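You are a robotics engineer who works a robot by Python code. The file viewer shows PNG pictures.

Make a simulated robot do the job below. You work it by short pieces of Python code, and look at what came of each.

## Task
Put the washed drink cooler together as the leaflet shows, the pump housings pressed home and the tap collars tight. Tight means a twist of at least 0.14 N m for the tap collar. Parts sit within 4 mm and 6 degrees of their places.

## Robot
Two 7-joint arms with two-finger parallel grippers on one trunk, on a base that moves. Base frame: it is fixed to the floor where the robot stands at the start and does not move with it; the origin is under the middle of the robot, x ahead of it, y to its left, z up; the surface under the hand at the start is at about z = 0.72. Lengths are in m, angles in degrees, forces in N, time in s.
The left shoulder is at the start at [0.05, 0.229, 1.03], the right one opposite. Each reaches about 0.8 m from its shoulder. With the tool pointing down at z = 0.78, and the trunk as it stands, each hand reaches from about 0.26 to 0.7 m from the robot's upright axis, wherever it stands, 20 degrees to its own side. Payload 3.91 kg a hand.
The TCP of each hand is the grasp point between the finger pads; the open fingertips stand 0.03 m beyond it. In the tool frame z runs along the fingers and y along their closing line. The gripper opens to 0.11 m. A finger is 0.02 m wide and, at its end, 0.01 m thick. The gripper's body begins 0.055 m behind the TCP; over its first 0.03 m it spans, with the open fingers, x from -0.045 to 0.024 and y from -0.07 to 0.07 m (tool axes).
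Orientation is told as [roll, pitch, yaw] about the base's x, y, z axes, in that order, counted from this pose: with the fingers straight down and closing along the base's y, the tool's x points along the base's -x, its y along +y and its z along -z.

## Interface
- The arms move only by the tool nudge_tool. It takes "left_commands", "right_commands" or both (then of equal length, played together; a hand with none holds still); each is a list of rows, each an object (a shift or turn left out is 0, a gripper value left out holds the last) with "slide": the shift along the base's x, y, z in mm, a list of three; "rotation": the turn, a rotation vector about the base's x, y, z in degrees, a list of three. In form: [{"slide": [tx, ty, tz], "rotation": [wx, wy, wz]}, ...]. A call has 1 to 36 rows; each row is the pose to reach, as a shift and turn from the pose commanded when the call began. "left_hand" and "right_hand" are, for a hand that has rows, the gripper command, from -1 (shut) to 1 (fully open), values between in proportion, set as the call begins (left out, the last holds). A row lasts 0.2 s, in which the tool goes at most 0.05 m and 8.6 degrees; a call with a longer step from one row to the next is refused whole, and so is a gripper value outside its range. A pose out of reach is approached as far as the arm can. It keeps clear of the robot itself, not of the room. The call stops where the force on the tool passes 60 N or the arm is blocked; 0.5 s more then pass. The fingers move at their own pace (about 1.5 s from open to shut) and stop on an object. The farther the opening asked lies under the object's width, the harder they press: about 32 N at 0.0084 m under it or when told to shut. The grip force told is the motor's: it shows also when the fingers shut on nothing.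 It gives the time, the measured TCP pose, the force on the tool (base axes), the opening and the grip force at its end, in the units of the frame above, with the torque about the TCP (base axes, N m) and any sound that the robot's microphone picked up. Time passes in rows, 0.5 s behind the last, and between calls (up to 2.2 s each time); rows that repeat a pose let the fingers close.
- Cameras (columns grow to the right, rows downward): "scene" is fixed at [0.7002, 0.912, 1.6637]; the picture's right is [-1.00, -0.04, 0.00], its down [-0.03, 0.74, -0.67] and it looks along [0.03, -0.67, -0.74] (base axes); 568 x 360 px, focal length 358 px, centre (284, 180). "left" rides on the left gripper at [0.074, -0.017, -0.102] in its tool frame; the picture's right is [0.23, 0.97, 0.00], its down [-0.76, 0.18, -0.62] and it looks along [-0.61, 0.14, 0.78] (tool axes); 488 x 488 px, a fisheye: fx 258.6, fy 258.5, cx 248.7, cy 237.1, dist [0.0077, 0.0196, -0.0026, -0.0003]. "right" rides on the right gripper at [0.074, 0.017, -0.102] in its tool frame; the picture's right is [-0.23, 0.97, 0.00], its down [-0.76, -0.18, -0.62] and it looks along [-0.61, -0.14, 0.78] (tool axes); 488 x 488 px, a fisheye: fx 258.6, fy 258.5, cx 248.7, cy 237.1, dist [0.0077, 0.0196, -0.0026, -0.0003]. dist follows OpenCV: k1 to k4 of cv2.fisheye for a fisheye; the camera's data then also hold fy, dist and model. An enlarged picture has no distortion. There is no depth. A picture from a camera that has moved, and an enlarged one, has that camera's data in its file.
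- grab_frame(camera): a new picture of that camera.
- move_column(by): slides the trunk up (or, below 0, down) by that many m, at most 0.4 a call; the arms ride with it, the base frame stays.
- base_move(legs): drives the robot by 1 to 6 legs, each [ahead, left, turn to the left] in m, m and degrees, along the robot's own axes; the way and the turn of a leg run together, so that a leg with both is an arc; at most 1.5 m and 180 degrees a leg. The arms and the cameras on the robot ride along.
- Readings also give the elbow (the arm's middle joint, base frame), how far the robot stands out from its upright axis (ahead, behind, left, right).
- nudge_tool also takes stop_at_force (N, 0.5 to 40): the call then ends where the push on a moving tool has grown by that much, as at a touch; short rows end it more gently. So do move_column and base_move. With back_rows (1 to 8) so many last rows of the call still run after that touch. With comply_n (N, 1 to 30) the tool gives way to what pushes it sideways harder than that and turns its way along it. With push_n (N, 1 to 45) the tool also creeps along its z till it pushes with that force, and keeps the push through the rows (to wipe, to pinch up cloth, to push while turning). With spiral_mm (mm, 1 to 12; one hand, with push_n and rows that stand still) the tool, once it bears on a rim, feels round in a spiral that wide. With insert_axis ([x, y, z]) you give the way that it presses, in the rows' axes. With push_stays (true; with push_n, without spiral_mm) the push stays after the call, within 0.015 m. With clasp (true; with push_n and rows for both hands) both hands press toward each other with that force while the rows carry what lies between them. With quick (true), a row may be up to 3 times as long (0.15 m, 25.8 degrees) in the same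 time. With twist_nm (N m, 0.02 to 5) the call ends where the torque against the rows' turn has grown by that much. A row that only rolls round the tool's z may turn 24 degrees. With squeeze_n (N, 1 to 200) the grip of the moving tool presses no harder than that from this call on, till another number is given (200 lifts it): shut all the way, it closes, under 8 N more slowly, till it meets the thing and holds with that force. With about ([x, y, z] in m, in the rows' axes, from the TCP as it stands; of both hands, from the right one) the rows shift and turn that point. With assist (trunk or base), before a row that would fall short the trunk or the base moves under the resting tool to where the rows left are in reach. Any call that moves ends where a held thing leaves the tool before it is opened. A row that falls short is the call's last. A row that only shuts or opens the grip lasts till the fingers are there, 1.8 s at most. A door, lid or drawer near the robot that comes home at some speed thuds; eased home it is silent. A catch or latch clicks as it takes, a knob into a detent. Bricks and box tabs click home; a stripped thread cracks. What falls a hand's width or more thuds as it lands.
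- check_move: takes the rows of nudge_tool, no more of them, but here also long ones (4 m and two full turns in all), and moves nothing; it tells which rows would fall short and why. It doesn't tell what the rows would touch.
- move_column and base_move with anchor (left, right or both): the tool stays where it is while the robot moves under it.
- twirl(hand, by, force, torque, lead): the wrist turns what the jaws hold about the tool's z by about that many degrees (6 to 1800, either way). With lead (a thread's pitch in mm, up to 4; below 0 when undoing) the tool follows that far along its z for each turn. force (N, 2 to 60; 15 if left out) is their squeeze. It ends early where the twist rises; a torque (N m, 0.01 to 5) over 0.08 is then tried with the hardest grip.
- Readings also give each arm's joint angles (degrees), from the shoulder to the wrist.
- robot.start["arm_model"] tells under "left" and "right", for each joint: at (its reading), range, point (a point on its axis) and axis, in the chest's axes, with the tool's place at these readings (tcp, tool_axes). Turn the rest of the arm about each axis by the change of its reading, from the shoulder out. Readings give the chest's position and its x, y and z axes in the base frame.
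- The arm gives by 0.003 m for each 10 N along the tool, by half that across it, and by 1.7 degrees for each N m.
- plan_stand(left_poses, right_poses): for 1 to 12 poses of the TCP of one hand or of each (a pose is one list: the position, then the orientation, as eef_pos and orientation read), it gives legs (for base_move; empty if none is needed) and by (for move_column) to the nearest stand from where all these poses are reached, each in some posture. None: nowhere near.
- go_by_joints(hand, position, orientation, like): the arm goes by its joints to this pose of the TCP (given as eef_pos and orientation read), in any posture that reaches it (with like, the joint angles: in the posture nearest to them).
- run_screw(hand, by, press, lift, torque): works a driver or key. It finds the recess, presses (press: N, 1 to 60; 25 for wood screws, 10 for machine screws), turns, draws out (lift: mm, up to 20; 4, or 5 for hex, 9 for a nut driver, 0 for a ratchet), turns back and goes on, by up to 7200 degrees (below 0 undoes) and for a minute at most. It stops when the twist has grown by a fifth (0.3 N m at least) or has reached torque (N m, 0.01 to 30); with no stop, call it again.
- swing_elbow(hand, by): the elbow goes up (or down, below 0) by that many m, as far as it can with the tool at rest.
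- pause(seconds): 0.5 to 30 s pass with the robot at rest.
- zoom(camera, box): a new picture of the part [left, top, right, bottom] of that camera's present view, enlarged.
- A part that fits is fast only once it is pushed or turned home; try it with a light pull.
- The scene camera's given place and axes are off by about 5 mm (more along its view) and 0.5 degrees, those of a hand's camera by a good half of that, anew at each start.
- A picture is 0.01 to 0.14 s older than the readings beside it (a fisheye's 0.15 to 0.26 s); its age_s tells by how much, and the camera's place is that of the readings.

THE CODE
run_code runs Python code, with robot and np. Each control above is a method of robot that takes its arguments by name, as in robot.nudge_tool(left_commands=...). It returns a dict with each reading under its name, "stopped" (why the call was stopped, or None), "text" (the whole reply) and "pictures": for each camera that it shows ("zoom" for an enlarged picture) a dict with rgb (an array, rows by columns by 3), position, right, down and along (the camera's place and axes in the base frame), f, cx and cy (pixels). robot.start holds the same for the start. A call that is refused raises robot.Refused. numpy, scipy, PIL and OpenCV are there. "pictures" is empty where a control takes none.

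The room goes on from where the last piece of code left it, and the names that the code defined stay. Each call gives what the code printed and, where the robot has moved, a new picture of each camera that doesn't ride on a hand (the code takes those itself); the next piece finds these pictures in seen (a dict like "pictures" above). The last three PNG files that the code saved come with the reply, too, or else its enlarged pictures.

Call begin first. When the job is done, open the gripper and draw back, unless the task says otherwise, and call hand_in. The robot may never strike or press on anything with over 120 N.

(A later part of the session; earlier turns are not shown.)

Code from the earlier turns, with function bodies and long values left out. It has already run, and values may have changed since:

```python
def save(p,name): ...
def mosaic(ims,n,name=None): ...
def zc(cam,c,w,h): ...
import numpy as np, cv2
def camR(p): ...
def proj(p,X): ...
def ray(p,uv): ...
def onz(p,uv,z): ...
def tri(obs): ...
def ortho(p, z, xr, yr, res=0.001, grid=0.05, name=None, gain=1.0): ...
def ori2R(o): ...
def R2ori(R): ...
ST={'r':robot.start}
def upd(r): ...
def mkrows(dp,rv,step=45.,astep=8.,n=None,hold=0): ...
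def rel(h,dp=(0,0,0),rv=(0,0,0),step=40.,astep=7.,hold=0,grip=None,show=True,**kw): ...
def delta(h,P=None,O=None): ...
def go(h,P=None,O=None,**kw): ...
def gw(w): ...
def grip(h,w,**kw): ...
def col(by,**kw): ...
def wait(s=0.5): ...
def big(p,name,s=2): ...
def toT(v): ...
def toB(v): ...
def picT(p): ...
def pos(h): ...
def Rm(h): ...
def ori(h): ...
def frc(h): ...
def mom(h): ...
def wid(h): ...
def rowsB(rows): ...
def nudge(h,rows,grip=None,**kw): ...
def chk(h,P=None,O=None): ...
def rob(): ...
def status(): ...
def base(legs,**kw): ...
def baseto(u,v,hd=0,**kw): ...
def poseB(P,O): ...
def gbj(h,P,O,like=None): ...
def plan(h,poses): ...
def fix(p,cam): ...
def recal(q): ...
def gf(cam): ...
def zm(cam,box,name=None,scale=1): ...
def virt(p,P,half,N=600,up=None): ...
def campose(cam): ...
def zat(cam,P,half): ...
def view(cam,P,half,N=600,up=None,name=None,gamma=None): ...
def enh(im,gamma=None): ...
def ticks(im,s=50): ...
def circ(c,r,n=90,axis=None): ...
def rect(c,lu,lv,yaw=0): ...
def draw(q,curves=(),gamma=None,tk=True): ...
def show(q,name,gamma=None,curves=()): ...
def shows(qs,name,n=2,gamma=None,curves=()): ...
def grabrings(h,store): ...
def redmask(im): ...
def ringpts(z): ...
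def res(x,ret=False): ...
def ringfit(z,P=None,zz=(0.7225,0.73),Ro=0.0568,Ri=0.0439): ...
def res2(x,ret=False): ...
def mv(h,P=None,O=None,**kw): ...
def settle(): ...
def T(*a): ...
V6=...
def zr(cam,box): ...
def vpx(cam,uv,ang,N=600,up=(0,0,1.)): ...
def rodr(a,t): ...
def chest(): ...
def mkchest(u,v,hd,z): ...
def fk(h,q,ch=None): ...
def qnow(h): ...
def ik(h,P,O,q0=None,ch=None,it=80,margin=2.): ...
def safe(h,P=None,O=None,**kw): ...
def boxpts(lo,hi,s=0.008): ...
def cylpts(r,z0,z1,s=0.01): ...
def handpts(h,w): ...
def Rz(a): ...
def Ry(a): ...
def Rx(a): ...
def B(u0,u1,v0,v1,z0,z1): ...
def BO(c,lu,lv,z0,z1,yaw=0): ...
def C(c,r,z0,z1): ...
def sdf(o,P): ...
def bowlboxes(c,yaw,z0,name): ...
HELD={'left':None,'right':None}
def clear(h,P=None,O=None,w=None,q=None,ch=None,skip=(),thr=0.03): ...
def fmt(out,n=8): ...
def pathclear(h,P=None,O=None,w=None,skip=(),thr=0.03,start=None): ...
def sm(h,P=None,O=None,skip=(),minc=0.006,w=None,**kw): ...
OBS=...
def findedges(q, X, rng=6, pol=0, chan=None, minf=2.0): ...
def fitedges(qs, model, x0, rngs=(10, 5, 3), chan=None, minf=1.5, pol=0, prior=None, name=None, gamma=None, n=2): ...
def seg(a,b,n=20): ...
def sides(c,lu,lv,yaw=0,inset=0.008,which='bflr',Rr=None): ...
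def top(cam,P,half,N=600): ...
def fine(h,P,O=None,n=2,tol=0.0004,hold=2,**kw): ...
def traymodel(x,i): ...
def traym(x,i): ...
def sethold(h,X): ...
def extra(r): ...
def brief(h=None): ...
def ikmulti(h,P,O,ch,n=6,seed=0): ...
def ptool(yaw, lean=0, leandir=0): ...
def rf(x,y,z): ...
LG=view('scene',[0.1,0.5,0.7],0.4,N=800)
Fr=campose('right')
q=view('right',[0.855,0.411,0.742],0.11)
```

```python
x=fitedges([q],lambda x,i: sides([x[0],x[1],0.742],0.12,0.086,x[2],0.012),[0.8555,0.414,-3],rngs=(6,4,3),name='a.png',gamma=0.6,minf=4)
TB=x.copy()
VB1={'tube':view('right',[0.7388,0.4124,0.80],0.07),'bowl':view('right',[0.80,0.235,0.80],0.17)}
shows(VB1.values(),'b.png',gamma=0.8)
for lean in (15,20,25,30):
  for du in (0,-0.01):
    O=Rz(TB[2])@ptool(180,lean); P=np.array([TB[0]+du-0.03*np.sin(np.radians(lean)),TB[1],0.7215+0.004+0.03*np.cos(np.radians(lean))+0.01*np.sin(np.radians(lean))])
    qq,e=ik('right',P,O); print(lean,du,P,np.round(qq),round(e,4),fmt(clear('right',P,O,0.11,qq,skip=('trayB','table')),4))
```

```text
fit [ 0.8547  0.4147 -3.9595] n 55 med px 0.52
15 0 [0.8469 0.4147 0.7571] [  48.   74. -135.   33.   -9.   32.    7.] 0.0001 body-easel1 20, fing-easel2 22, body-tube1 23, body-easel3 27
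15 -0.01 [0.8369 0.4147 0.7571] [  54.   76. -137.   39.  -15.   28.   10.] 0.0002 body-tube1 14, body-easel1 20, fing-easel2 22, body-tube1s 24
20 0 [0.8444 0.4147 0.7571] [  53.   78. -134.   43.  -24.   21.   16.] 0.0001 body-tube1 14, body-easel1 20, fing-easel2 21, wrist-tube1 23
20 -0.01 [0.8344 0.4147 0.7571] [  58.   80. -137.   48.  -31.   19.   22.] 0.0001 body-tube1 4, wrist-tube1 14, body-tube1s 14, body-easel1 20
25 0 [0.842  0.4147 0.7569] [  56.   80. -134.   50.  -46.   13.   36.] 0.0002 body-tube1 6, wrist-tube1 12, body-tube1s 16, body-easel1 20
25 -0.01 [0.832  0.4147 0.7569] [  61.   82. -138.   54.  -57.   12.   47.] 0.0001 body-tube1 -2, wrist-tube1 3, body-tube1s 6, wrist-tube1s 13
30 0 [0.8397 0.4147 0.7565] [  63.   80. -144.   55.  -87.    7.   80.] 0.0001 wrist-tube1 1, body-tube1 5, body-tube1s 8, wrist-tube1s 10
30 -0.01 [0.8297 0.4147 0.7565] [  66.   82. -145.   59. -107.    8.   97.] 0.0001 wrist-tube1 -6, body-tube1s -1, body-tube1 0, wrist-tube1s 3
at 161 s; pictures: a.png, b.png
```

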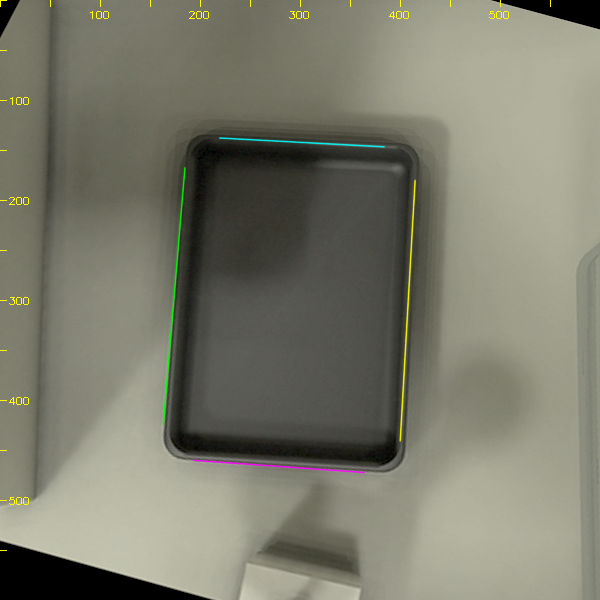

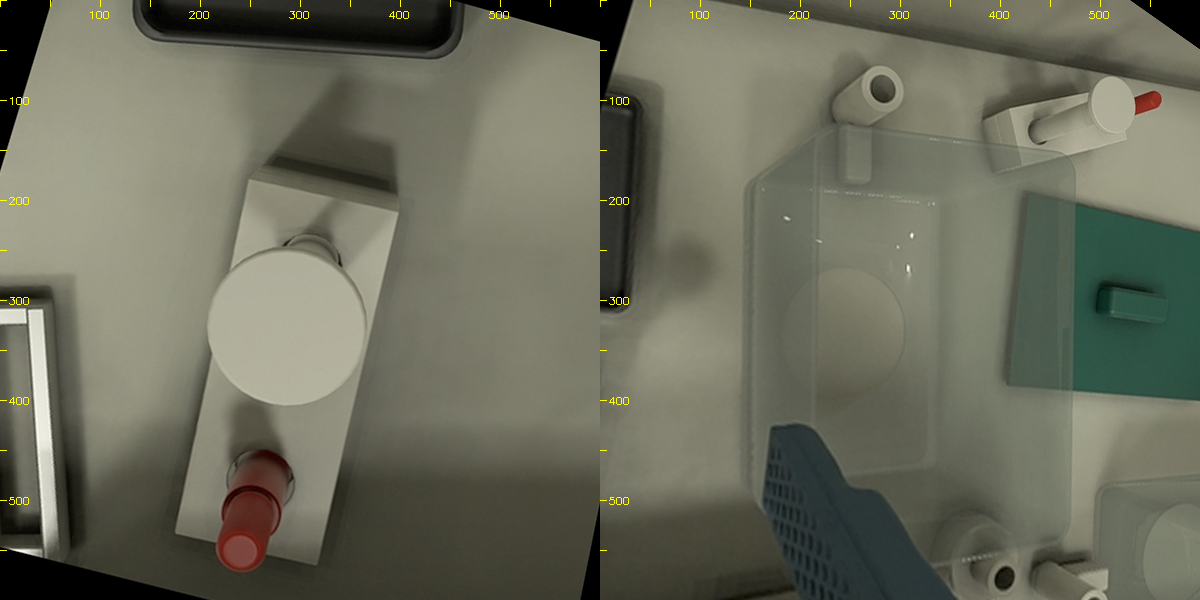

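```python
OB=Rz(-3.6)@ptool(180,15)
sm('right',[0.835,0.4147,0.92],OB,step=25)
sm('right',[0.847,0.4147,0.81],OB,step=20,skip=('trayB',)); settle()
q=view('right',[0.855,0.4147,0.742],0.11)
x=fitedges([q],lambda x,i: sides([x[0],x[1],0.742],0.12,0.086,x[2],0.012,'lrf'),[0.8555,0.4147,-3.6],rngs=(6,4,3),name='a.png',gamma=0.6,minf=4); big(campose('right'),'b.png'); status()
```

```text
near: fing-easel3 14, fing-easel1 16, body-easel3 27, fing-easel2 27
R [0.8362 0.415  0.9213] [ -0.3  14.8 176.1] F [ 0.4 -0.4  0.2] M [ 0.02 -0.    0.  ] w 0.1097 g 0.1 |  right roll: [130.0, -210.0] / stops so far: 1
   near: fing-easel1 9, fing-easel3 14, body-easel1 21, fing-easel2 22, body-easel3 25
R [0.8478 0.4147 0.8097] [  0.2  15.  176.7] F [0.4 0.1 0.8] M [ 0.02  0.01 -0.02] w 0.1097 g 0.1 |  right roll: [150.0, -190.0] / stops so far: 1
fit [ 0.8565  0.4153 -2.6767] n 45 med px 0.78
L [-0.0946  0.8134  1.0997] [ 0.1 -0.2 64.6] F [-0.1  0.2  0.2] M [ 0.03 -0.01  0.  ] w 0.0599 g 0.0 |  stops so far: 1
R [0.8476 0.4149 0.8098] [  0.2  15.  176.7] F [-0.3 -0.  -0.7] M [-0.    0.01 -0.02] w 0.1097 g 0.1 |  stops so far: 1
robot [ 0.0319  0.4439 75.1   ] chest z 1.209 travel [-0.428, 0.075] t 165.0
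left q [86.2, 59.6, -67.5, 131.1, 101.3, -105.6, 62.4] elbow [-0.3802  0.783   1.2046]
right q [79.4, 85.9, -145.6, 47.3, -41.5, 32.9, 22.3] elbow [0.5718 0.3774 1.1848]
at 165 s; pictures: scene, a.png, b.png
```

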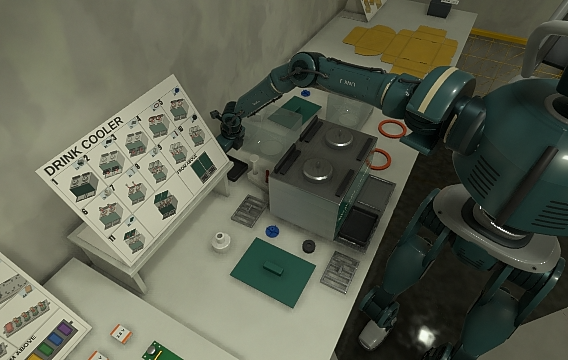

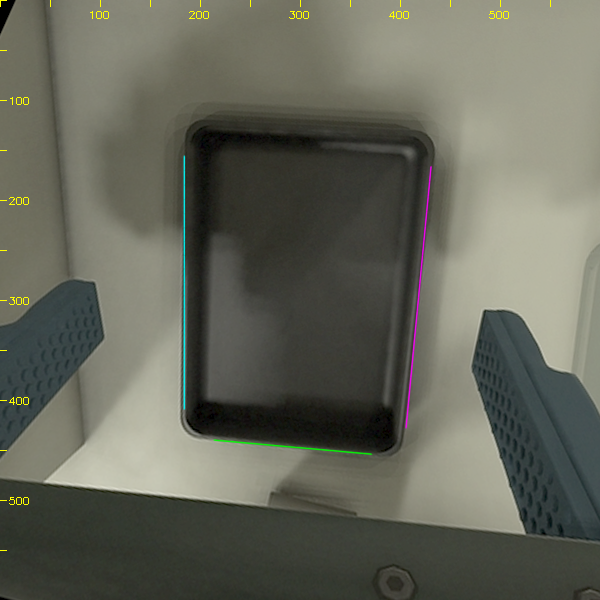

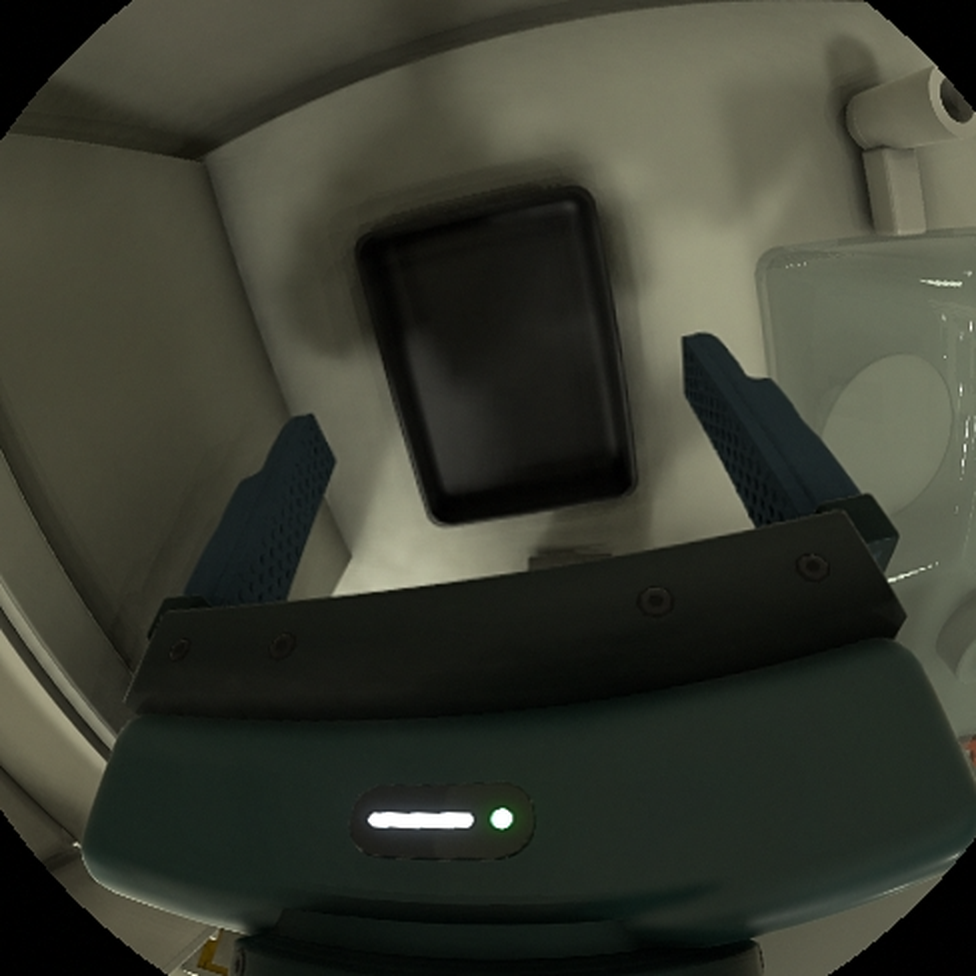

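```python
sm('right',[0.848,0.415,0.758],OB,step=10,skip=('trayB',),minc=0.002,stop_at_force=6)
grip('right',0,squeeze_n=20)
OBS.pop('trayB'); zg=pos('right')[2]
sethold('right',np.array([0.8555,0.415,0.742])+boxpts([-0.06,-0.043,-0.0205],[0.06,0.043,0])@Rz(-3.5).T)
rel('right',[0,0,30],step=10,hold=1)
sm('right',[0.84,0.41,0.93],OB,step=20)
sm('right',[0.76,0.40,1.03],OB,step=25); settle(); big(campose('right'),'b.png'); print(zg)
```

```text
near: fing-table 5, fing-easel1 9, body-easel1 20, fing-easel2 22, body-tube1 25
R [0.8466 0.4149 0.7581] [  0.2  15.  176.7] F [-0.  -0.4 -0.3] M [-0.02 -0.02  0.  ] w 0.1097 g 0.1 |  right roll: [170.0, -190.0] / stops so far: 1
R [0.8466 0.4152 0.7581] [  0.2  15.2 176.2] F [ 0.3  0.6 -0.3] M [-0.    0.01 -0.01] w 0.0873 g 17.6 |  right roll: [170.0, -190.0] / stops so far: 1
R [0.8463 0.4153 0.7888] [  0.2  15.2 176.3] F [ 0.2 -0.1 -1. ] M [-0.03 -0.01  0.03] w 0.0873 g 17.6 |  right roll: [160.0, -190.0] / stops so far: 1
   near: fing-easel1 20, body-easel1 20, body-easel3 25, fing-easel3 26
R [0.8401 0.408  0.9305] [ -0.1  14.8 176.6] F [ 0.3  0.8 -1. ] M [-0.    0.03  0.03] w 0.0873 g 17.7 |  right roll: [130.0, -210.0] / stops so far: 1
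R [0.7597 0.4    1.0289] [ -0.1  14.9 176.1] F [ 0.6 -0.3 -1.4] M [ 0.04 -0.    0.03] w 0.0873 g 17.2 |  right roll: [120.0, -220.0] / stops so far: 1
0.7581
at 174 s; pictures: scene, b.png
```

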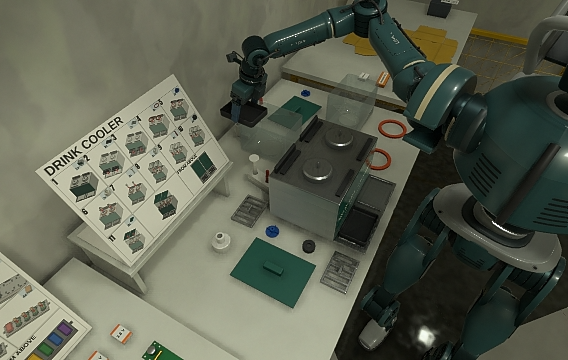

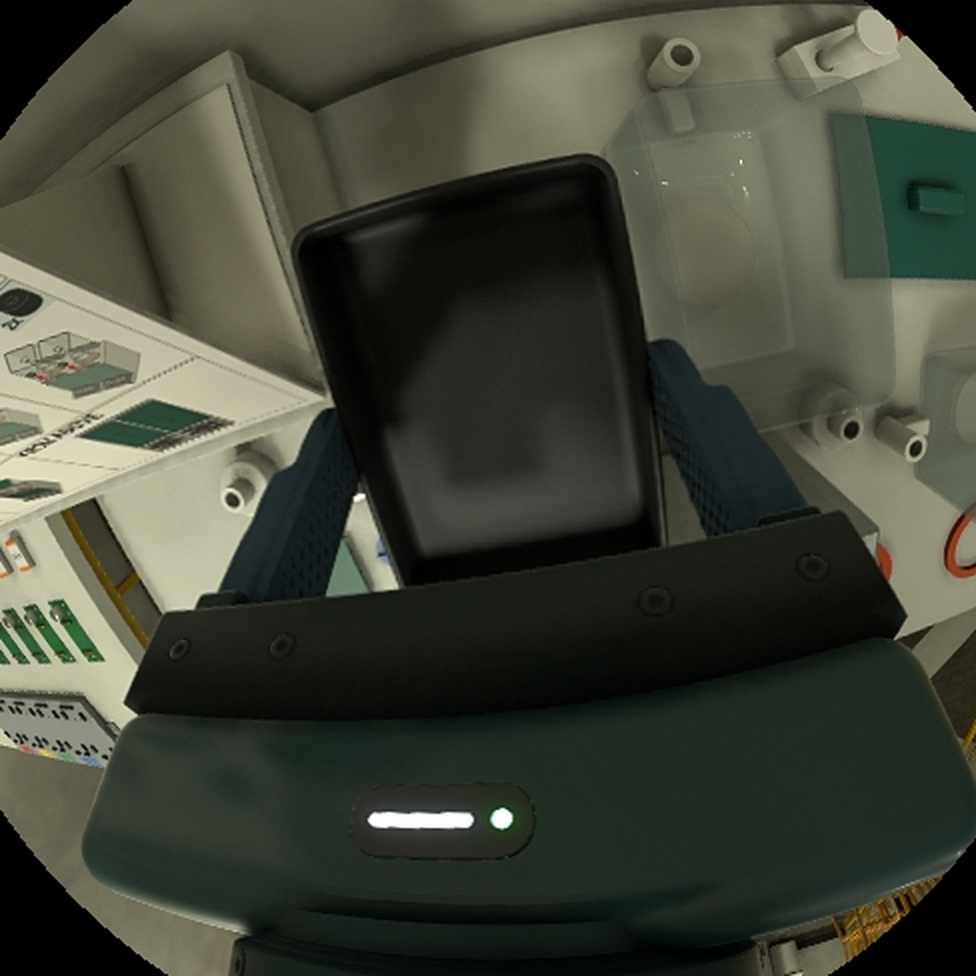

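```python
O2=Rz(90)@ptool(180,15)
sm('right',[0.55,0.55,1.06],Rz(45)@ptool(180,15),step=30)
sm('right',[0.36,0.74,1.02],O2,step=30)
sm('right',[0.325,0.752,0.785],O2,step=25)
rel('right',[0,0,-32],step=2,stop_at_force=3); 
print(pos('right')[2]-zg)
```

```text
R [0.5504 0.5507 1.0585] [  -0.1   15.  -135.1] F [-1.3 -0.2 -1.1] M [0.   0.01 0.  ] w 0.0873 g 17.5 |  right roll: [120.0, -210.0] / stops so far: 1
R [0.3603 0.7401 1.0222] [  0.4  15.1 -89.7] F [ 0.2 -0.  -0.8] M [-0.01  0.   -0.01] w 0.0873 g 17.8 |  right roll: [120.0, -220.0] / stops so far: 1
   near: held-table 27
R [0.3265 0.7506 0.7837] [ -0.1  14.8 -89.8] F [ 0.5 -0.3  0.4] M [-0.02  0.   -0.04] w 0.0873 g 17.7 |  right roll: [160.0, -260.0] / stops so far: 1
R [0.3252 0.7523 0.7599] [ -0.   15.2 -89.8] F [0.  0.  0.6] M [ 0.02 -0.04  0.04] w 0.0873 g 17.5 | STOP stopped in row 15 (right hand): touch right roll: [160.0, -260.0] / stops so far: 1
0.0018000000000000238
at 186 s; pictures: scene
```

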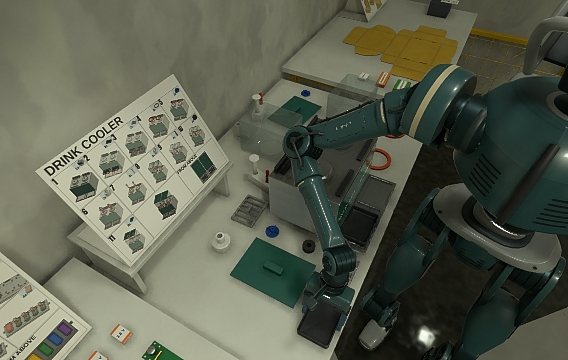

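```python
grip('right',0.104,squeeze_n=200); HELD['right']=None
rel('right',[0,0,60],step=20,hold=0)
OBS['trayA']=BO([0.325,0.76],0.088,0.12,0.72,0.743)
sm('right',[0.34,0.74,1.10],ptool(-40,0),step=30)
baseto(-0.01,0.44,75); baseto(-0.005,0.40,0); status()
sm('right',rf(0.32,-0.33,1.10),[0,0,0])
sm('left',[0.36,0.78,0.95],[0,0,0],grip=gw(0.026)); settle()
q=top('left',[0.325,0.76,0.742],0.09)
x=fitedges([q],lambda x,i: sides([x[0],x[1],0.742],0.0875,0.12,x[2],0.012),[0.325,0.76,0],rngs=(15,6,3),name='a.png',gamma=0.6,minf=5)
```

```text
R [0.3254 0.7524 0.7599] [ -0.4  14.9 -90. ] F [ 0.1 -0.5  0.3] M [-0.    0.01  0.  ] w 0.1044 g 0.1 |  right roll: [160.0, -260.0] / stops so far: 1
R [0.3251 0.7531 0.818 ] [ -0.4  14.9 -90. ] F [ 0.5  0.4 -0.2] M [-0.01  0.02 -0.01] w 0.1044 g 0.1 |  right roll: [160.0, -260.0] / stops so far: 1
R [0.34   0.7368 1.1008] [  0.2   0.1 -40.1] F [-0.6  0.8  0. ] M [-0.03 -0.01  0.  ] w 0.1044 g 0.0 |  right roll: [170.0, -170.0] / stops so far: 1
robot [-0.0131  0.4374 74.7   ] None ['stops so far: 1']
robot [-0.0021  0.4004  0.7   ] None ['stops so far: 1']
L [0.3209 0.6236 1.0992] [ 0.  -0.3 -9.4] F [-0.1  0.2 -0.1] M [-0.01 -0.    0.  ] w 0.0599 g 0.0 |  stops so far: 1
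R [0.3682 0.1842 1.1006] [   0.3    0.  -114.2] F [-0.3 -0.4 -0.6] M [0.   0.   0.02] w 0.1044 g 0.1 |  stops so far: 1
robot [-0.0021  0.4004  0.7   ] chest z 1.2113 travel [-0.431, 0.072] t 195.1
left q [86.1, 59.8, -68.0, 131.3, 100.8, -105.2, 62.3] elbow [0.2125 0.89   1.2057]
right q [87.5, 57.0, -70.7, 122.9, -81.9, 105.0, 1.8] elbow [ 0.2402 -0.0769  1.2099]
R [0.3212 0.075  1.1015] [ 0.1 -0.1 -0.2] F [0.4 0.8 0.3] M [ 0.03 -0.02  0.03] w 0.1044 g 0.0 |  right roll: [300.0, -40.0] / stops so far: 1
L [0.362  0.7787 0.9498] [ 0.1  0.3 -0.2] F [ 0.9  0.6 -0.6] M [-0.01  0.   -0.04] w 0.0258 g 0.1 |  left roll: [200.0, -130.0] / stops so far: 1
fit [0.3252 0.7627 0.4268] n 65 med px 0.24
at 201 s; pictures: scene, a.png
```

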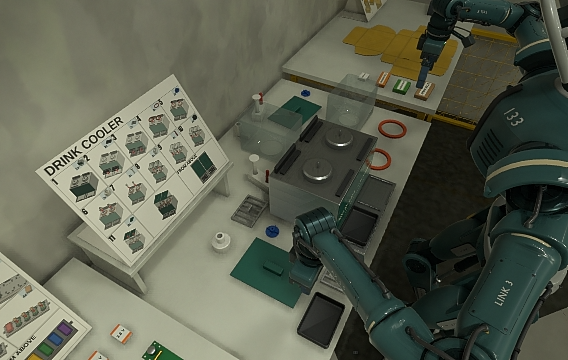

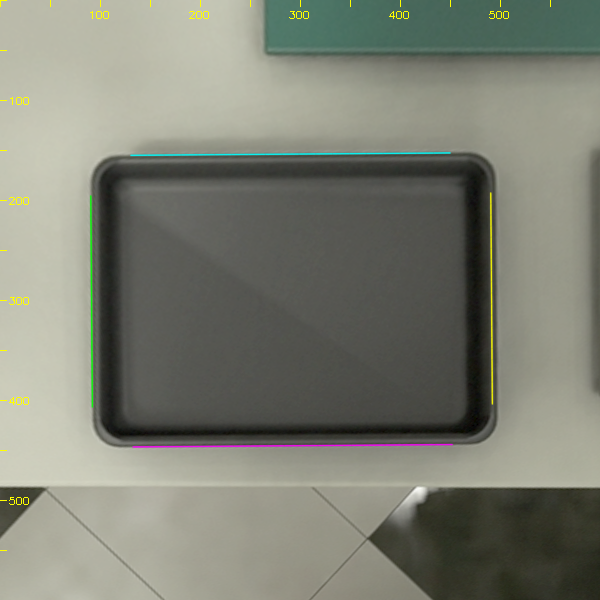

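```python
def extra(r):
    o=[]
    for l in r['text'].split('\n'):
        if not l or l.startswith(('t:','left_','right_','trunk travel','robot x','stands out','chest ','at ')): continue
        if r.get('stopped') and l==r['stopped']: continue
        if l==ST.get('stops'): continue
        if l.startswith('stops so far'): ST['stops']=l
        o.append(l.replace("joints allow a turn about the tool's z of",'roll'))
    return o
sm('left',[0.3172,0.8212,0.80],[0,-15,0.3],step=25,skip=('trayA',),hold=3)
mv('left',[0.3172,0.8212,0.762],[0,-15,0.3],step=8,hold=3)
grip('left',0); OBS.pop('trayA'); zg=pos('left')[2]
offT=np.array([0.3252,0,0.742])-pos('left')*[1,0,1]+[0,-0.0595,0]; print(offT)
sethold('left',pos('left')+offT+boxpts([-0.044,-0.061,-0.0205],[0.044,0.061,0]))
rel('left',[0,0,60],step=12,hold=1)
sm('left',[0.32,0.3483,0.82],[0,-15,0],step=30,hold=3)
sm('left',[0.3405-offT[0],0.2888+0.0595,0.793],[0,-15,0],step=8,minc=0.003,hold=3); settle()
c=pos('left')+offT
q=view('left',c,0.10,N=800)
ribs=[seg([0.3007,v,0.7457],[0.3803,v,0.7457]) for v in (0.3855,0.3533,0.2243)]+[seg([0.2930,0.259,0.7457],[0.2930,0.319,0.7457])]
show(q,'a.png',0.6,sides(c,0.0875,0.121)+sides(c-[0,0,0.0205],0.0875,0.121,which='f')+ribs); status()
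```

```text
L [0.3151 0.8226 0.7996] [ -0.1 -15.3   0.5] F [-0.4 -1.2 -0.4] M [-0.    0.01 -0.03] w 0.0258 g 0.1 |  left roll: [220.0, -120.0] / stops so far: 1
L [0.3193 0.8211 0.7609] [  0.2 -14.6   0.3] F [-0.2  0.6  0.3] M [ 0.01 -0.   -0.04] w 0.0258 g 0.1 |  left roll: [230.0, -120.0]
L [0.3191 0.8211 0.7608] [  0.2 -14.6   0.3] F [ 0.3 -0.3  0.1] M [-0.02  0.07 -0.03] w 0.002 g 31.8 |  left roll: [230.0, -120.0]
[ 0.0061 -0.0595 -0.0188]
L [0.3174 0.8206 0.8225] [  0.3 -14.6   0.3] F [ 0.1 -0.2 -1.2] M [ 0.05  0.02 -0.01] w 0.002 g 32.1 |  left roll: [210.0, -130.0]
   near: held-cooler 19, held-trayL 20, fing-trayL 28
L [0.3208 0.3473 0.8211] [ -0.4 -14.9   0. ] F [-0.4  0.7 -0.6] M [0.05 0.02 0.02] w 0.002 g 31.5 |  left roll: [300.0, -110.0]
   near: held-cooler 4, held-shelf 14, fing-shelf 22, body-cooler 25
L [0.3341 0.3506 0.7916] [  0.  -15.5   0. ] F [-0.9 -0.7 -1.2] M [0.03 0.01 0.01] w 0.002 g 31.6 |  left roll: [300.0, -110.0]
L [0.3339 0.3504 0.7916] [ -0.  -15.4   0. ] F [-0.8 -0.2 -0.5] M [0.04 0.01 0.01] w 0.002 g 32.0 |  
R [0.3213 0.075  1.1016] [ 0.   0.  -0.2] F [ 0.3 -0.3  0.4] M [ 0.01  0.03 -0.01] w 0.1044 g 0.1 |  
robot [-0.0021  0.4004  0.7   ] chest z 1.2114 travel [-0.431, 0.072] t 213.5
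left q [47.0, 6.7, -92.2, 96.0, 31.3, -88.1, 90.7] elbow [0.2733 0.6486 1.0003]
right q [78.9, 81.6, -60.9, 129.1, -79.6, 105.0, -130.4] elbow [ 0.119  -0.1326  1.2084]
at 214 s; pictures: scene, a.png
```

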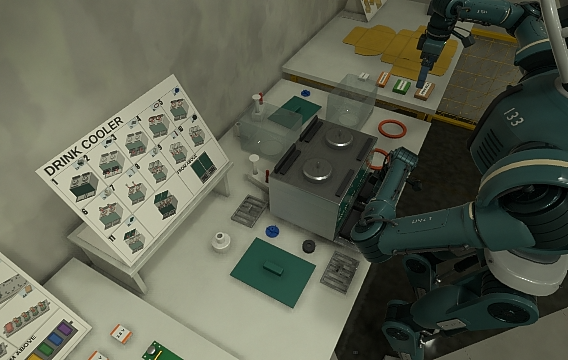

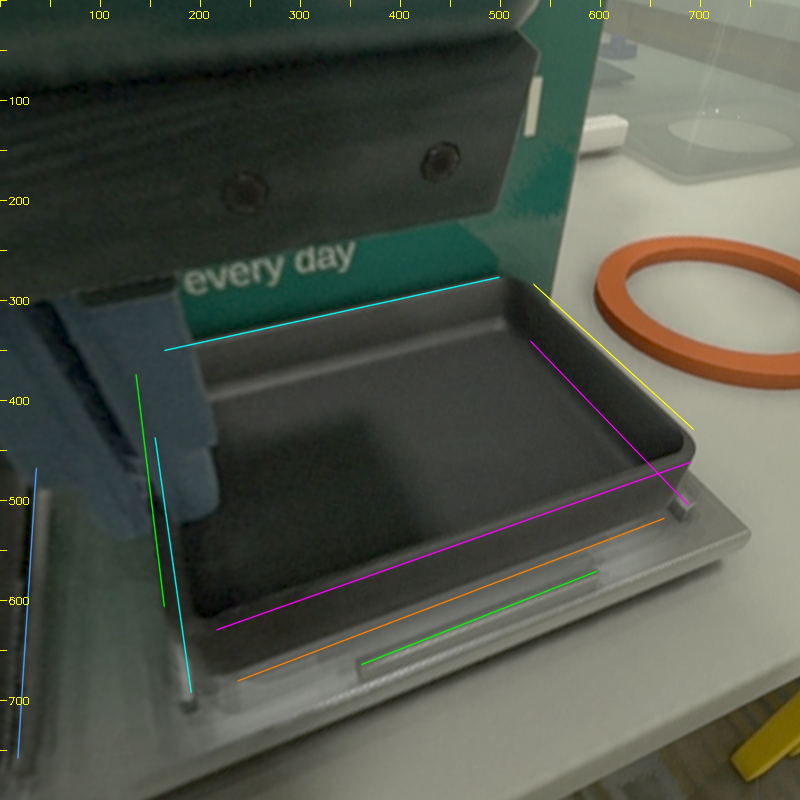

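```python
rel('left',[0,-1.2,-4],hold=2)
rel('left',[0,0,-12],step=2,stop_at_force=4); print(pos('left')[2]-zg)
if abs(pos('left')[2]-zg-0.020)<0.003:
    rel('left',[0,0,-0.7],hold=1)
    grip('left',0.016); HELD['left']=None
    rel('left',[-5,0,50],step=15)
    OBS['trayR']=BO([0.3405,0.2888],0.086,0.12,0.74,0.761)
    sm('left',[0.33,0.37,0.99],[0,-5,0]); sm('left',[0.40,0.37,1.0],[0,0,0]); settle()
    q=top('left',[0.3405,0.2888,0.7605],0.09); show(q,'a.png',0.6)
    q=top('left',[0.3405,0.45,0.7605],0.09); show(q,'b.png',0.6)
```

```text
L [0.3337 0.3482 0.7877] [ -0.1 -15.4  -0. ] F [1.3 1.  0. ] M [ 0.02 -0.01  0.  ] w 0.002 g 32.5 |  left roll: [300.0, -110.0]
L [0.3335 0.348  0.7825] [ -0.1 -15.4  -0. ] F [0.4 0.4 1.5] M [0.02 0.02 0.02] w 0.002 g 32.0 | STOP stopped in row 5 (left hand): touch left roll: [300.0, -110.0]
0.02169999999999994
L [0.3336 0.3481 0.7824] [ -0.1 -15.3   0.1] F [ 1.2 -0.4  2.8] M [0.07 0.15 0.04] w 0.002 g 32.3 |  left roll: [300.0, -110.0]
L [0.3337 0.3482 0.7819] [  0.4 -15.   -0.1] F [-0.6  0.1 -0.4] M [-0.01  0.   -0.03] w 0.0158 g 0.0 |  left roll: [300.0, -110.0]
L [0.3292 0.3485 0.8318] [  0.3 -15.1  -0.2] F [-0.4  0.7 -0.2] M [-0.01 -0.05  0.01] w 0.0158 g 0.0 |  left roll: [300.0, -110.0]
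   near: body-cooler 29
L [0.3307 0.3694 0.9895] [ 0.  -5.2  0.4] F [ 0.2  0.2 -0.3] M [-0.03 -0.    0.  ] w 0.0158 g 0.1 |  left roll: [270.0, -80.0]
L [0.3994 0.3699 1.0007] [-0.1 -0.1 -0.2] F [ 0.2  0.1 -0.1] M [ 0.02 -0.01 -0.01] w 0.0158 g 0.1 |  left roll: [250.0, -90.0]
at 221 s; pictures: scene, a.png, b.png
```

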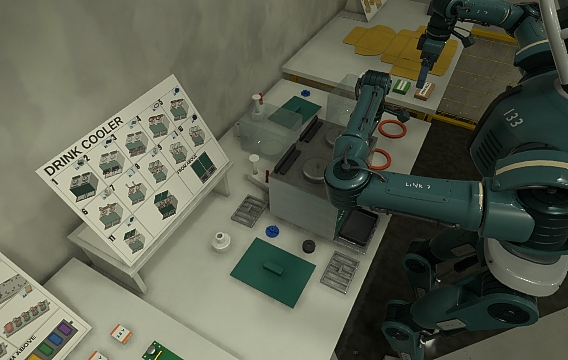

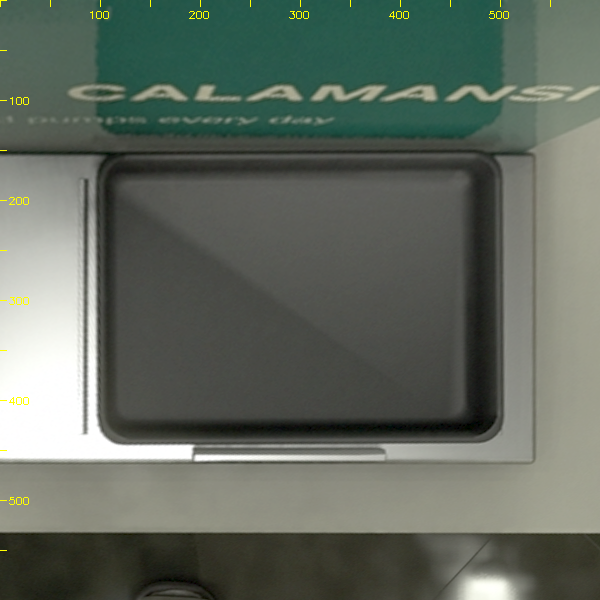

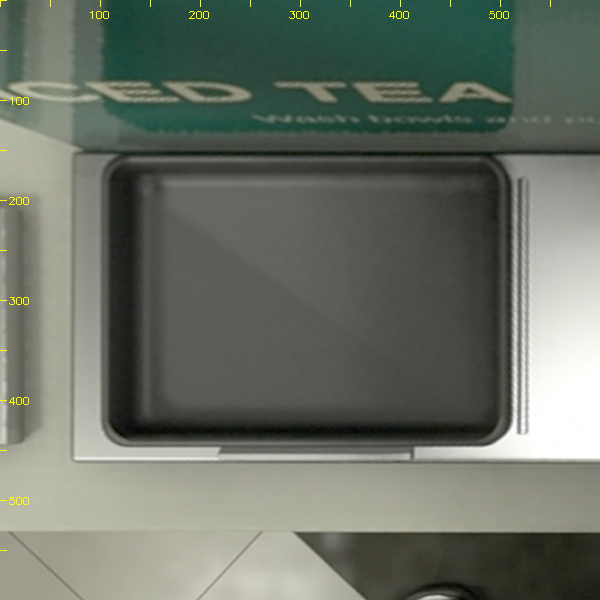

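```python
sm('left',[0.37,0.61,0.97],[0,0,0],grip=gw(0.045))
sm('left',[0.328,0.6088,0.83],[0,-10,0],step=25,hold=3); settle()
def gridm(x,i,z=0.7295): return sides([x[0],x[1],z],0.0775,0.111,x[2],0.004,'blr')+sides([x[0],x[1],z+0.0125],0.008,0.026,x[2],0.002,'b')
q=view('left',[0.333,0.6088,0.73],0.075)
x=fitedges([q],gridm,[0.3334,0.6086,0.3],rngs=(8,5,3),name='a.png',minf=3)
```

```text
L [0.3684 0.6115 0.9706] [ 0.   0.  -0.3] F [0.4 0.6 0.3] M [-0.03  0.01  0.01] w 0.0452 g 0.1 |  left roll: [230.0, -110.0]
L [0.3286 0.6077 0.8308] [-0.1 -9.7  0. ] F [-0.5 -0.4  0.4] M [ 0.   -0.01 -0.04] w 0.0452 g 0.1 |  left roll: [270.0, -170.0]
fit [ 0.3312  0.6084 -0.6113] n 37 med px 0.97
at 225 s; pictures: scene, a.png
```

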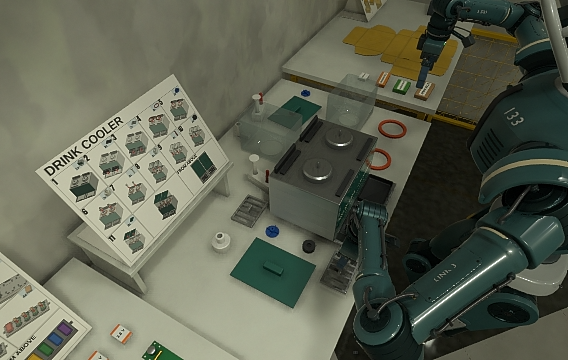

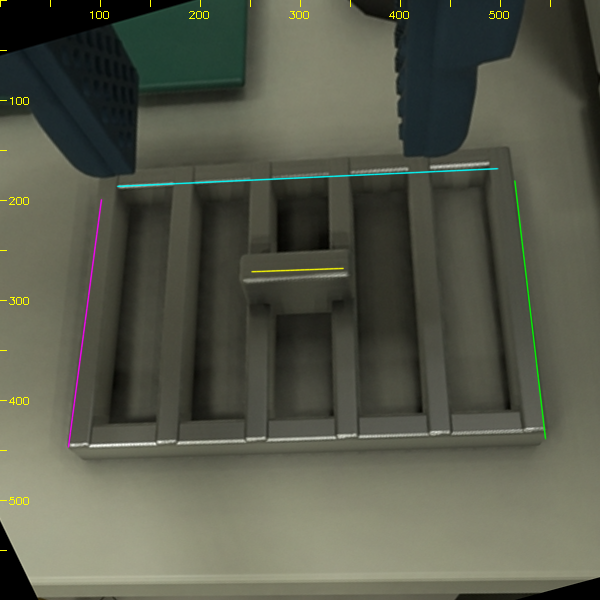

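```python
K=onz(q,[(69,446),(545,429),(511,148)],0.7295); print(K); Hh=onz(q,[(241,256),(346,251),(347,275),(241,280)],0.7422); print(Hh,Hh.mean(0))
cg=(K[0]+K[2])/2; print(cg,np.degrees(np.arctan2(*(K[0]-K[1])[[0,1]])))
mv('left',[cg[0]-0.0052,cg[1],0.775],[0,-10,0.2],step=12,hold=3)
mv('left',[cg[0]-0.0052,cg[1],0.7635],[0,-10,0.2],step=4,hold=3,stop_at_force=5); settle()
q=view('left',[0.336,0.6088,0.735],0.05); show(q,'a.png',0.7); brief('left')
```

```text
[[0.2973 0.664  0.7295]
 [0.2981 0.553  0.7295]
 [0.3756 0.5523 0.7295]]
[[0.3396 0.6219 0.7422]
 [0.3396 0.5966 0.7422]
 [0.3331 0.5965 0.7422]
 [0.333  0.6217 0.7422]] [0.3363 0.6092 0.7422]
[0.3364 0.6082 0.7295] -0.43003164081368644
L [0.3329 0.608  0.7729] [ 0.1 -9.9  0.3] F [-0.7 -0.2  1.2] M [-0.02 -0.03 -0.03] w 0.0452 g 0.1 |  left roll: [280.0, -170.0]
L [0.3306 0.6088 0.7641] [-0.  -9.9  0.3] F [-0.2  0.  -0.6] M [-0.03 -0.01 -0.04] w 0.0452 g 0.1 |  left roll: [280.0, -170.0]
L [0.3308 0.6089 0.7642] [ 0.2 -9.9  0.3] F [ 0.1  0.2 -0.5] M [ 0.01 -0.03  0.02] w 0.0452 g 0.0 |
at 229 s; pictures: scene, a.png
```

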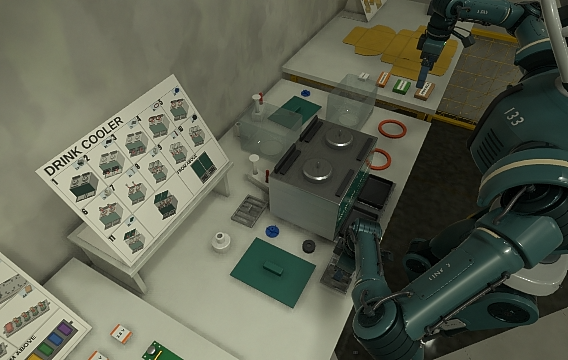

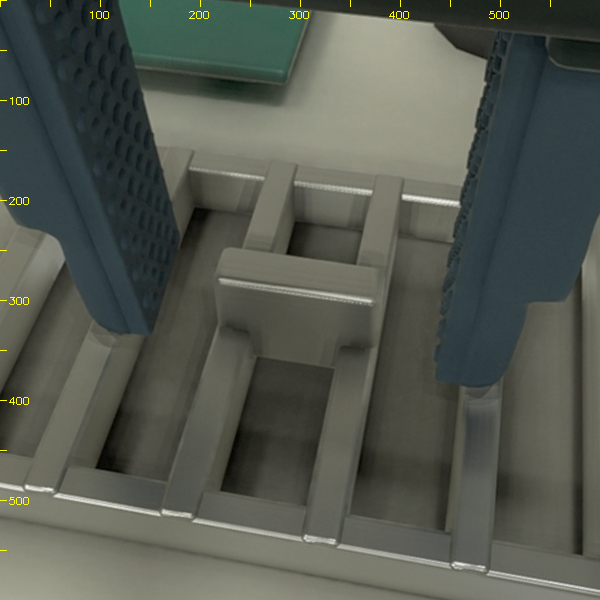

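```python
grip('left',0,squeeze_n=25); zg=pos('left')[2]; OBS.pop('gridA'); OBS.pop('gridAh')
offG=np.array([0.0055,0,0.7295-zg])
sethold('left',pos('left')+offG+boxpts([-0.039,-0.0555,-0.008],[0.039,0.0555,0]))
rel('left',[0,0,65],step=12,hold=1)
sm('left',[0.328,0.45,0.828],[0,-10,0],step=25,hold=3)
sm('left',[0.3355,0.45,0.811],[0,-10,0],step=6,hold=3,minc=0.003); settle()
c=pos('left')+offG
q=view('left',c-[0,0,0.01],0.085,N=800); show(q,'a.png',0.6,sides(c,0.0775,0.111,0,0)+sides([0.341,0.45,0.7605],0.0875,0.121)); brief('left')
```

```text
L [0.3308 0.6089 0.7643] [  0.2 -10.    0.3] F [-0.6  0.1  3. ] M [0.06 0.12 0.01] w 0.0263 g 25.0 |  left roll: [280.0, -170.0]
L [0.3301 0.6083 0.8284] [ 0.2 -9.9  0.3] F [-0.7 -0.2 -1.3] M [-0.02  0.    0.  ] w 0.0263 g 24.4 |  left roll: [270.0, -170.0]
   near: held-cooler 15, held-trayL 24, body-cooler 25
L [0.3279 0.4502 0.8288] [ -0.4 -10.1  -0.2] F [ 0.   0.7 -0.8] M [0. 0. 0.] w 0.0263 g 25.0 |  left roll: [300.0, -130.0]
   near: held-trayL 7, held-cooler 9, body-cooler 18, fing-trayL 19, held-shelf 29
L [0.3354 0.4502 0.8107] [ -0.2 -10.1   0.4] F [-0.6 -0.6 -0.6] M [0.01 0.03 0.04] w 0.0263 g 25.0 |  left roll: [300.0, -130.0]
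L [0.3352 0.4501 0.8108] [ -0.2 -10.1   0.4] F [-0.5 -0.9 -0.9] M [-0.01  0.03 -0.03] w 0.0263 g 25.1 |
at 236 s; pictures: scene, a.png
```

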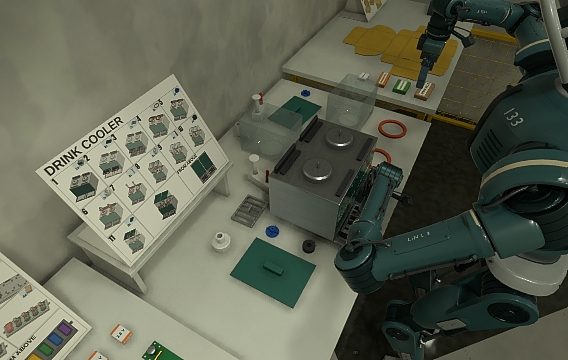

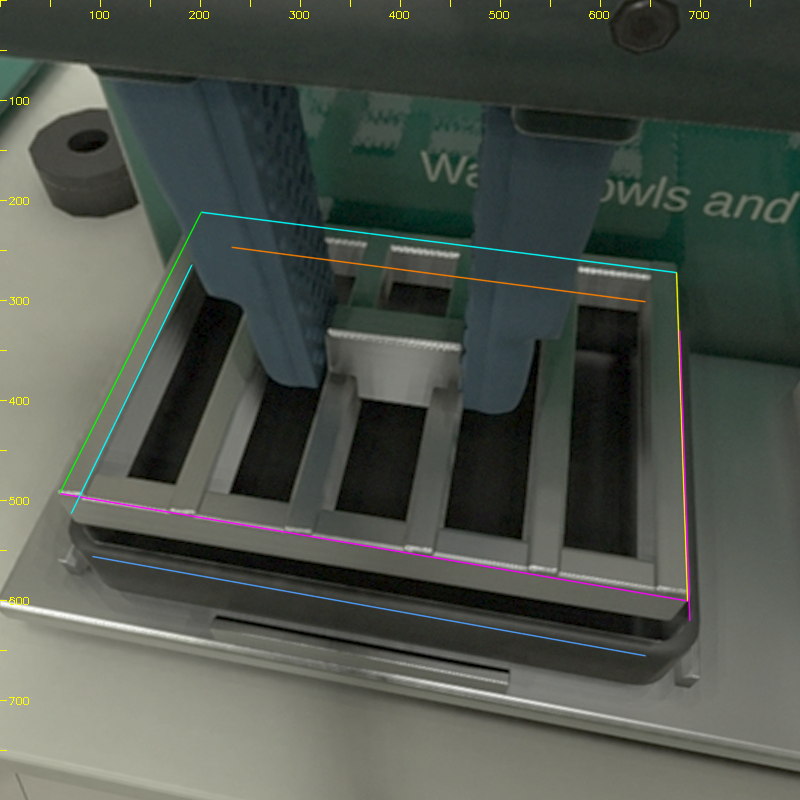

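```python
rel('left',[0,-0.5,-30],step=2,stop_at_force=4); print(pos('left')[2]-zg); settle()
c=pos('left')+offG
q=view('left',c,0.085,N=800); show(q,'a.png',0.6)
```

```text
L [0.336  0.4488 0.7877] [  0.  -10.2   0.2] F [ 0.4 -0.5  0.9] M [ 0.   -0.03 -0.02] w 0.0263 g 24.7 | STOP stopped in row 14 (left hand): touch left roll: [300.0, -130.0]
0.023399999999999976
at 240 s; pictures: scene, a.png
```

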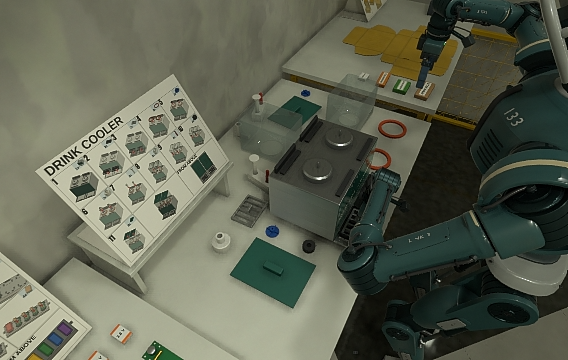

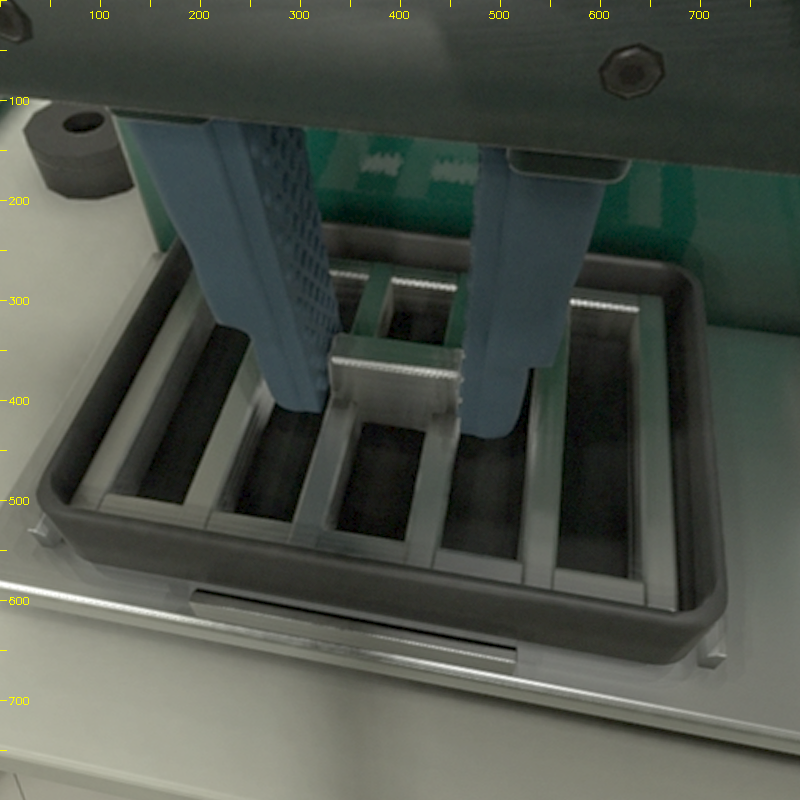

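```python
grip('left',0.04,squeeze_n=200); HELD['left']=None
rel('left',[-6,0,50],step=15)
sm('left',[0.33,0.47,0.99],[0,-5,0]); sm('left',[0.40,0.47,1.0],[0,0,0]); settle()
show(top('left',[0.3405,0.45,0.755],0.09),'a.png',0.7)
K=onz(V6['gridB'],[(82,147),(488,135),(84,428)],0.7295); print(K,(K[1]+K[2])/2)
PG=np.array([0.678,0.543,0.7635])
for h,hd,v in (('right',55,0.58),('right',40,0.62),('right',65,0.55)):
    ch=mkchest(0.015,v,hd,1.2)
    for lean in (0,5,8):
        P=PG-[0.03*np.sin(np.radians(lean)),0,0]
        for q in ikmulti(h,P,ptool(0,lean),ch)[:2]:
            print(h,hd,lean,np.round(q),fk(h,q,ch)[2][3],fmt(clear(h,P,ptool(0,lean),0.045,q,ch,skip=('gridB','table')),4))
```

```text
L [0.336  0.4489 0.7877] [  0.  -10.2   0.2] F [0.3 0.6 0.6] M [ 0.01 -0.   -0.01] w 0.0404 g 0.0 |  left roll: [300.0, -130.0]
L [0.3283 0.4498 0.8399] [ -0.1 -10.2   0.2] F [ 0.4 -0.4  1.1] M [-0.   -0.01  0.01] w 0.0404 g 0.1 |  left roll: [300.0, -130.0]
   near: body-cooler 25
L [0.3301 0.4707 0.9889] [ 0.3 -5.2  0.2] F [ 0.5 -0.1  0.2] M [-0.02  0.   -0.02] w 0.0404 g 0.1 |  left roll: [270.0, -80.0]
L [0.4019 0.4684 1.    ] [-0.2  0.3 -0.3] F [ 0.7 -0.8  0.4] M [0.01 0.02 0.  ] w 0.0404 g 0.0 |  left roll: [250.0, -100.0]
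[[0.7183 0.5996 0.7295]
 [0.7214 0.4887 0.7295]
 [0.6406 0.5967 0.7295]] [0.681  0.5427 0.7295]
right 55 0 [  54.   77.  -94.   73.  -86.   50. -129.] [0.516  0.378  1.1458] fore-rail 13, cam-cooler 14, cam-rail 23, wrist-rail 24
right 55 0 [  55.   77.  -96.   73.  -86.   50. -130.] [0.5165 0.3787 1.1468] fore-rail 13, cam-cooler 14, cam-rail 23, wrist-rail 24
right 55 5 [  56.   79.  -97.   79.  -94.   45. -121.] [0.5142 0.3706 1.1523] fore-rail -1, wrist-rail 9, wrist-cooler 9, cam-cooler 14
right 55 5 [  56.   79.  -98.   79.  -94.   45. -121.] [0.5144 0.3709 1.1528] fore-rail -1, wrist-rail 9, wrist-cooler 9, cam-cooler 14
right 55 8 [  56.   79.  -99.   82. -100.   43. -115.] [0.5132 0.3671 1.1554] fore-rail -9, wrist-rail 1, wrist-cooler 4, fore-cooler 8
right 55 8 [  57.   79.  -99.   82. -100.   43. -115.] [0.5133 0.3672 1.1555] fore-rail -9, wrist-rail 1, wrist-cooler 4, fore-cooler 8
right 40 0 [  59.   59.  -90.   63.  -92.   59. -136.] [0.4804 0.3777 1.1087] fore-rail 5, cam-cooler 14, cam-rail 23, wrist-rail 24
right 40 0 [  59.   59.  -91.   63.  -92.   59. -136.] [0.4809 0.3781 1.1097] fore-rail 5, cam-cooler 14, cam-rail 23, wrist-rail 24
right 40 5 [  60.   62.  -93.   69.  -98.   54. -128.] [0.4786 0.3664 1.1164] fore-rail -5, wrist-rail 9, wrist-cooler 9, cam-cooler 14
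right 40 5 [  60.   62.  -93.   69.  -98.   54. -128.] [0.4784 0.3662 1.1162] fore-rail -5, wrist-rail 9, wrist-cooler 9, cam-cooler 14
right 40 8 [  61.   63.  -96.   73. -102.   51. -124.] [0.4776 0.3611 1.1206] fore-rail -13, wrist-rail 1, wrist-cooler 4, fore-cooler 8
right 40 8 [  60.   63.  -95.   73. -102.   52. -124.] [0.4771 0.3605 1.1195] fore-rail -13, wrist-rail 1, wrist-cooler 4, fore-cooler 8
right 65 0 [  53.   86. -101.   77.  -79.   42. -128.] [0.5352 0.3948 1.1728] cam-cooler 14, fore-rail 17, cam-rail 23, wrist-rail 24
right 65 0 [  54.   86. -103.   77.  -79.   42. -128.] [0.5354 0.3952 1.1732] cam-cooler 14, fore-rail 17, cam-rail 23, wrist-rail 24
right 65 5 [  54.   88. -103.   82.  -90.   38. -118.] [0.5332 0.3882 1.178 ] fore-rail 2, wrist-rail 9, wrist-cooler 9, cam-cooler 14
right 65 5 [  55.   88. -105.   82.  -90.   38. -118.] [0.5333 0.3884 1.1781] fore-rail 2, wrist-rail 9, wrist-cooler 9, cam-cooler 14
right 65 8 [  54.   89. -105.   85.  -97.   37. -111.] [0.5322 0.3851 1.1802] fore-rail -6, wrist-rail 1, wrist-cooler 4, fore-cooler 8
right 65 8 [  56.   89. -106.   85.  -97.   37. -111.] [0.5322 0.3852 1.1803] fore-rail -6, wrist-rail 1, wrist-cooler 4, fore-cooler 8
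at 245 s; pictures: scene, a.png
```

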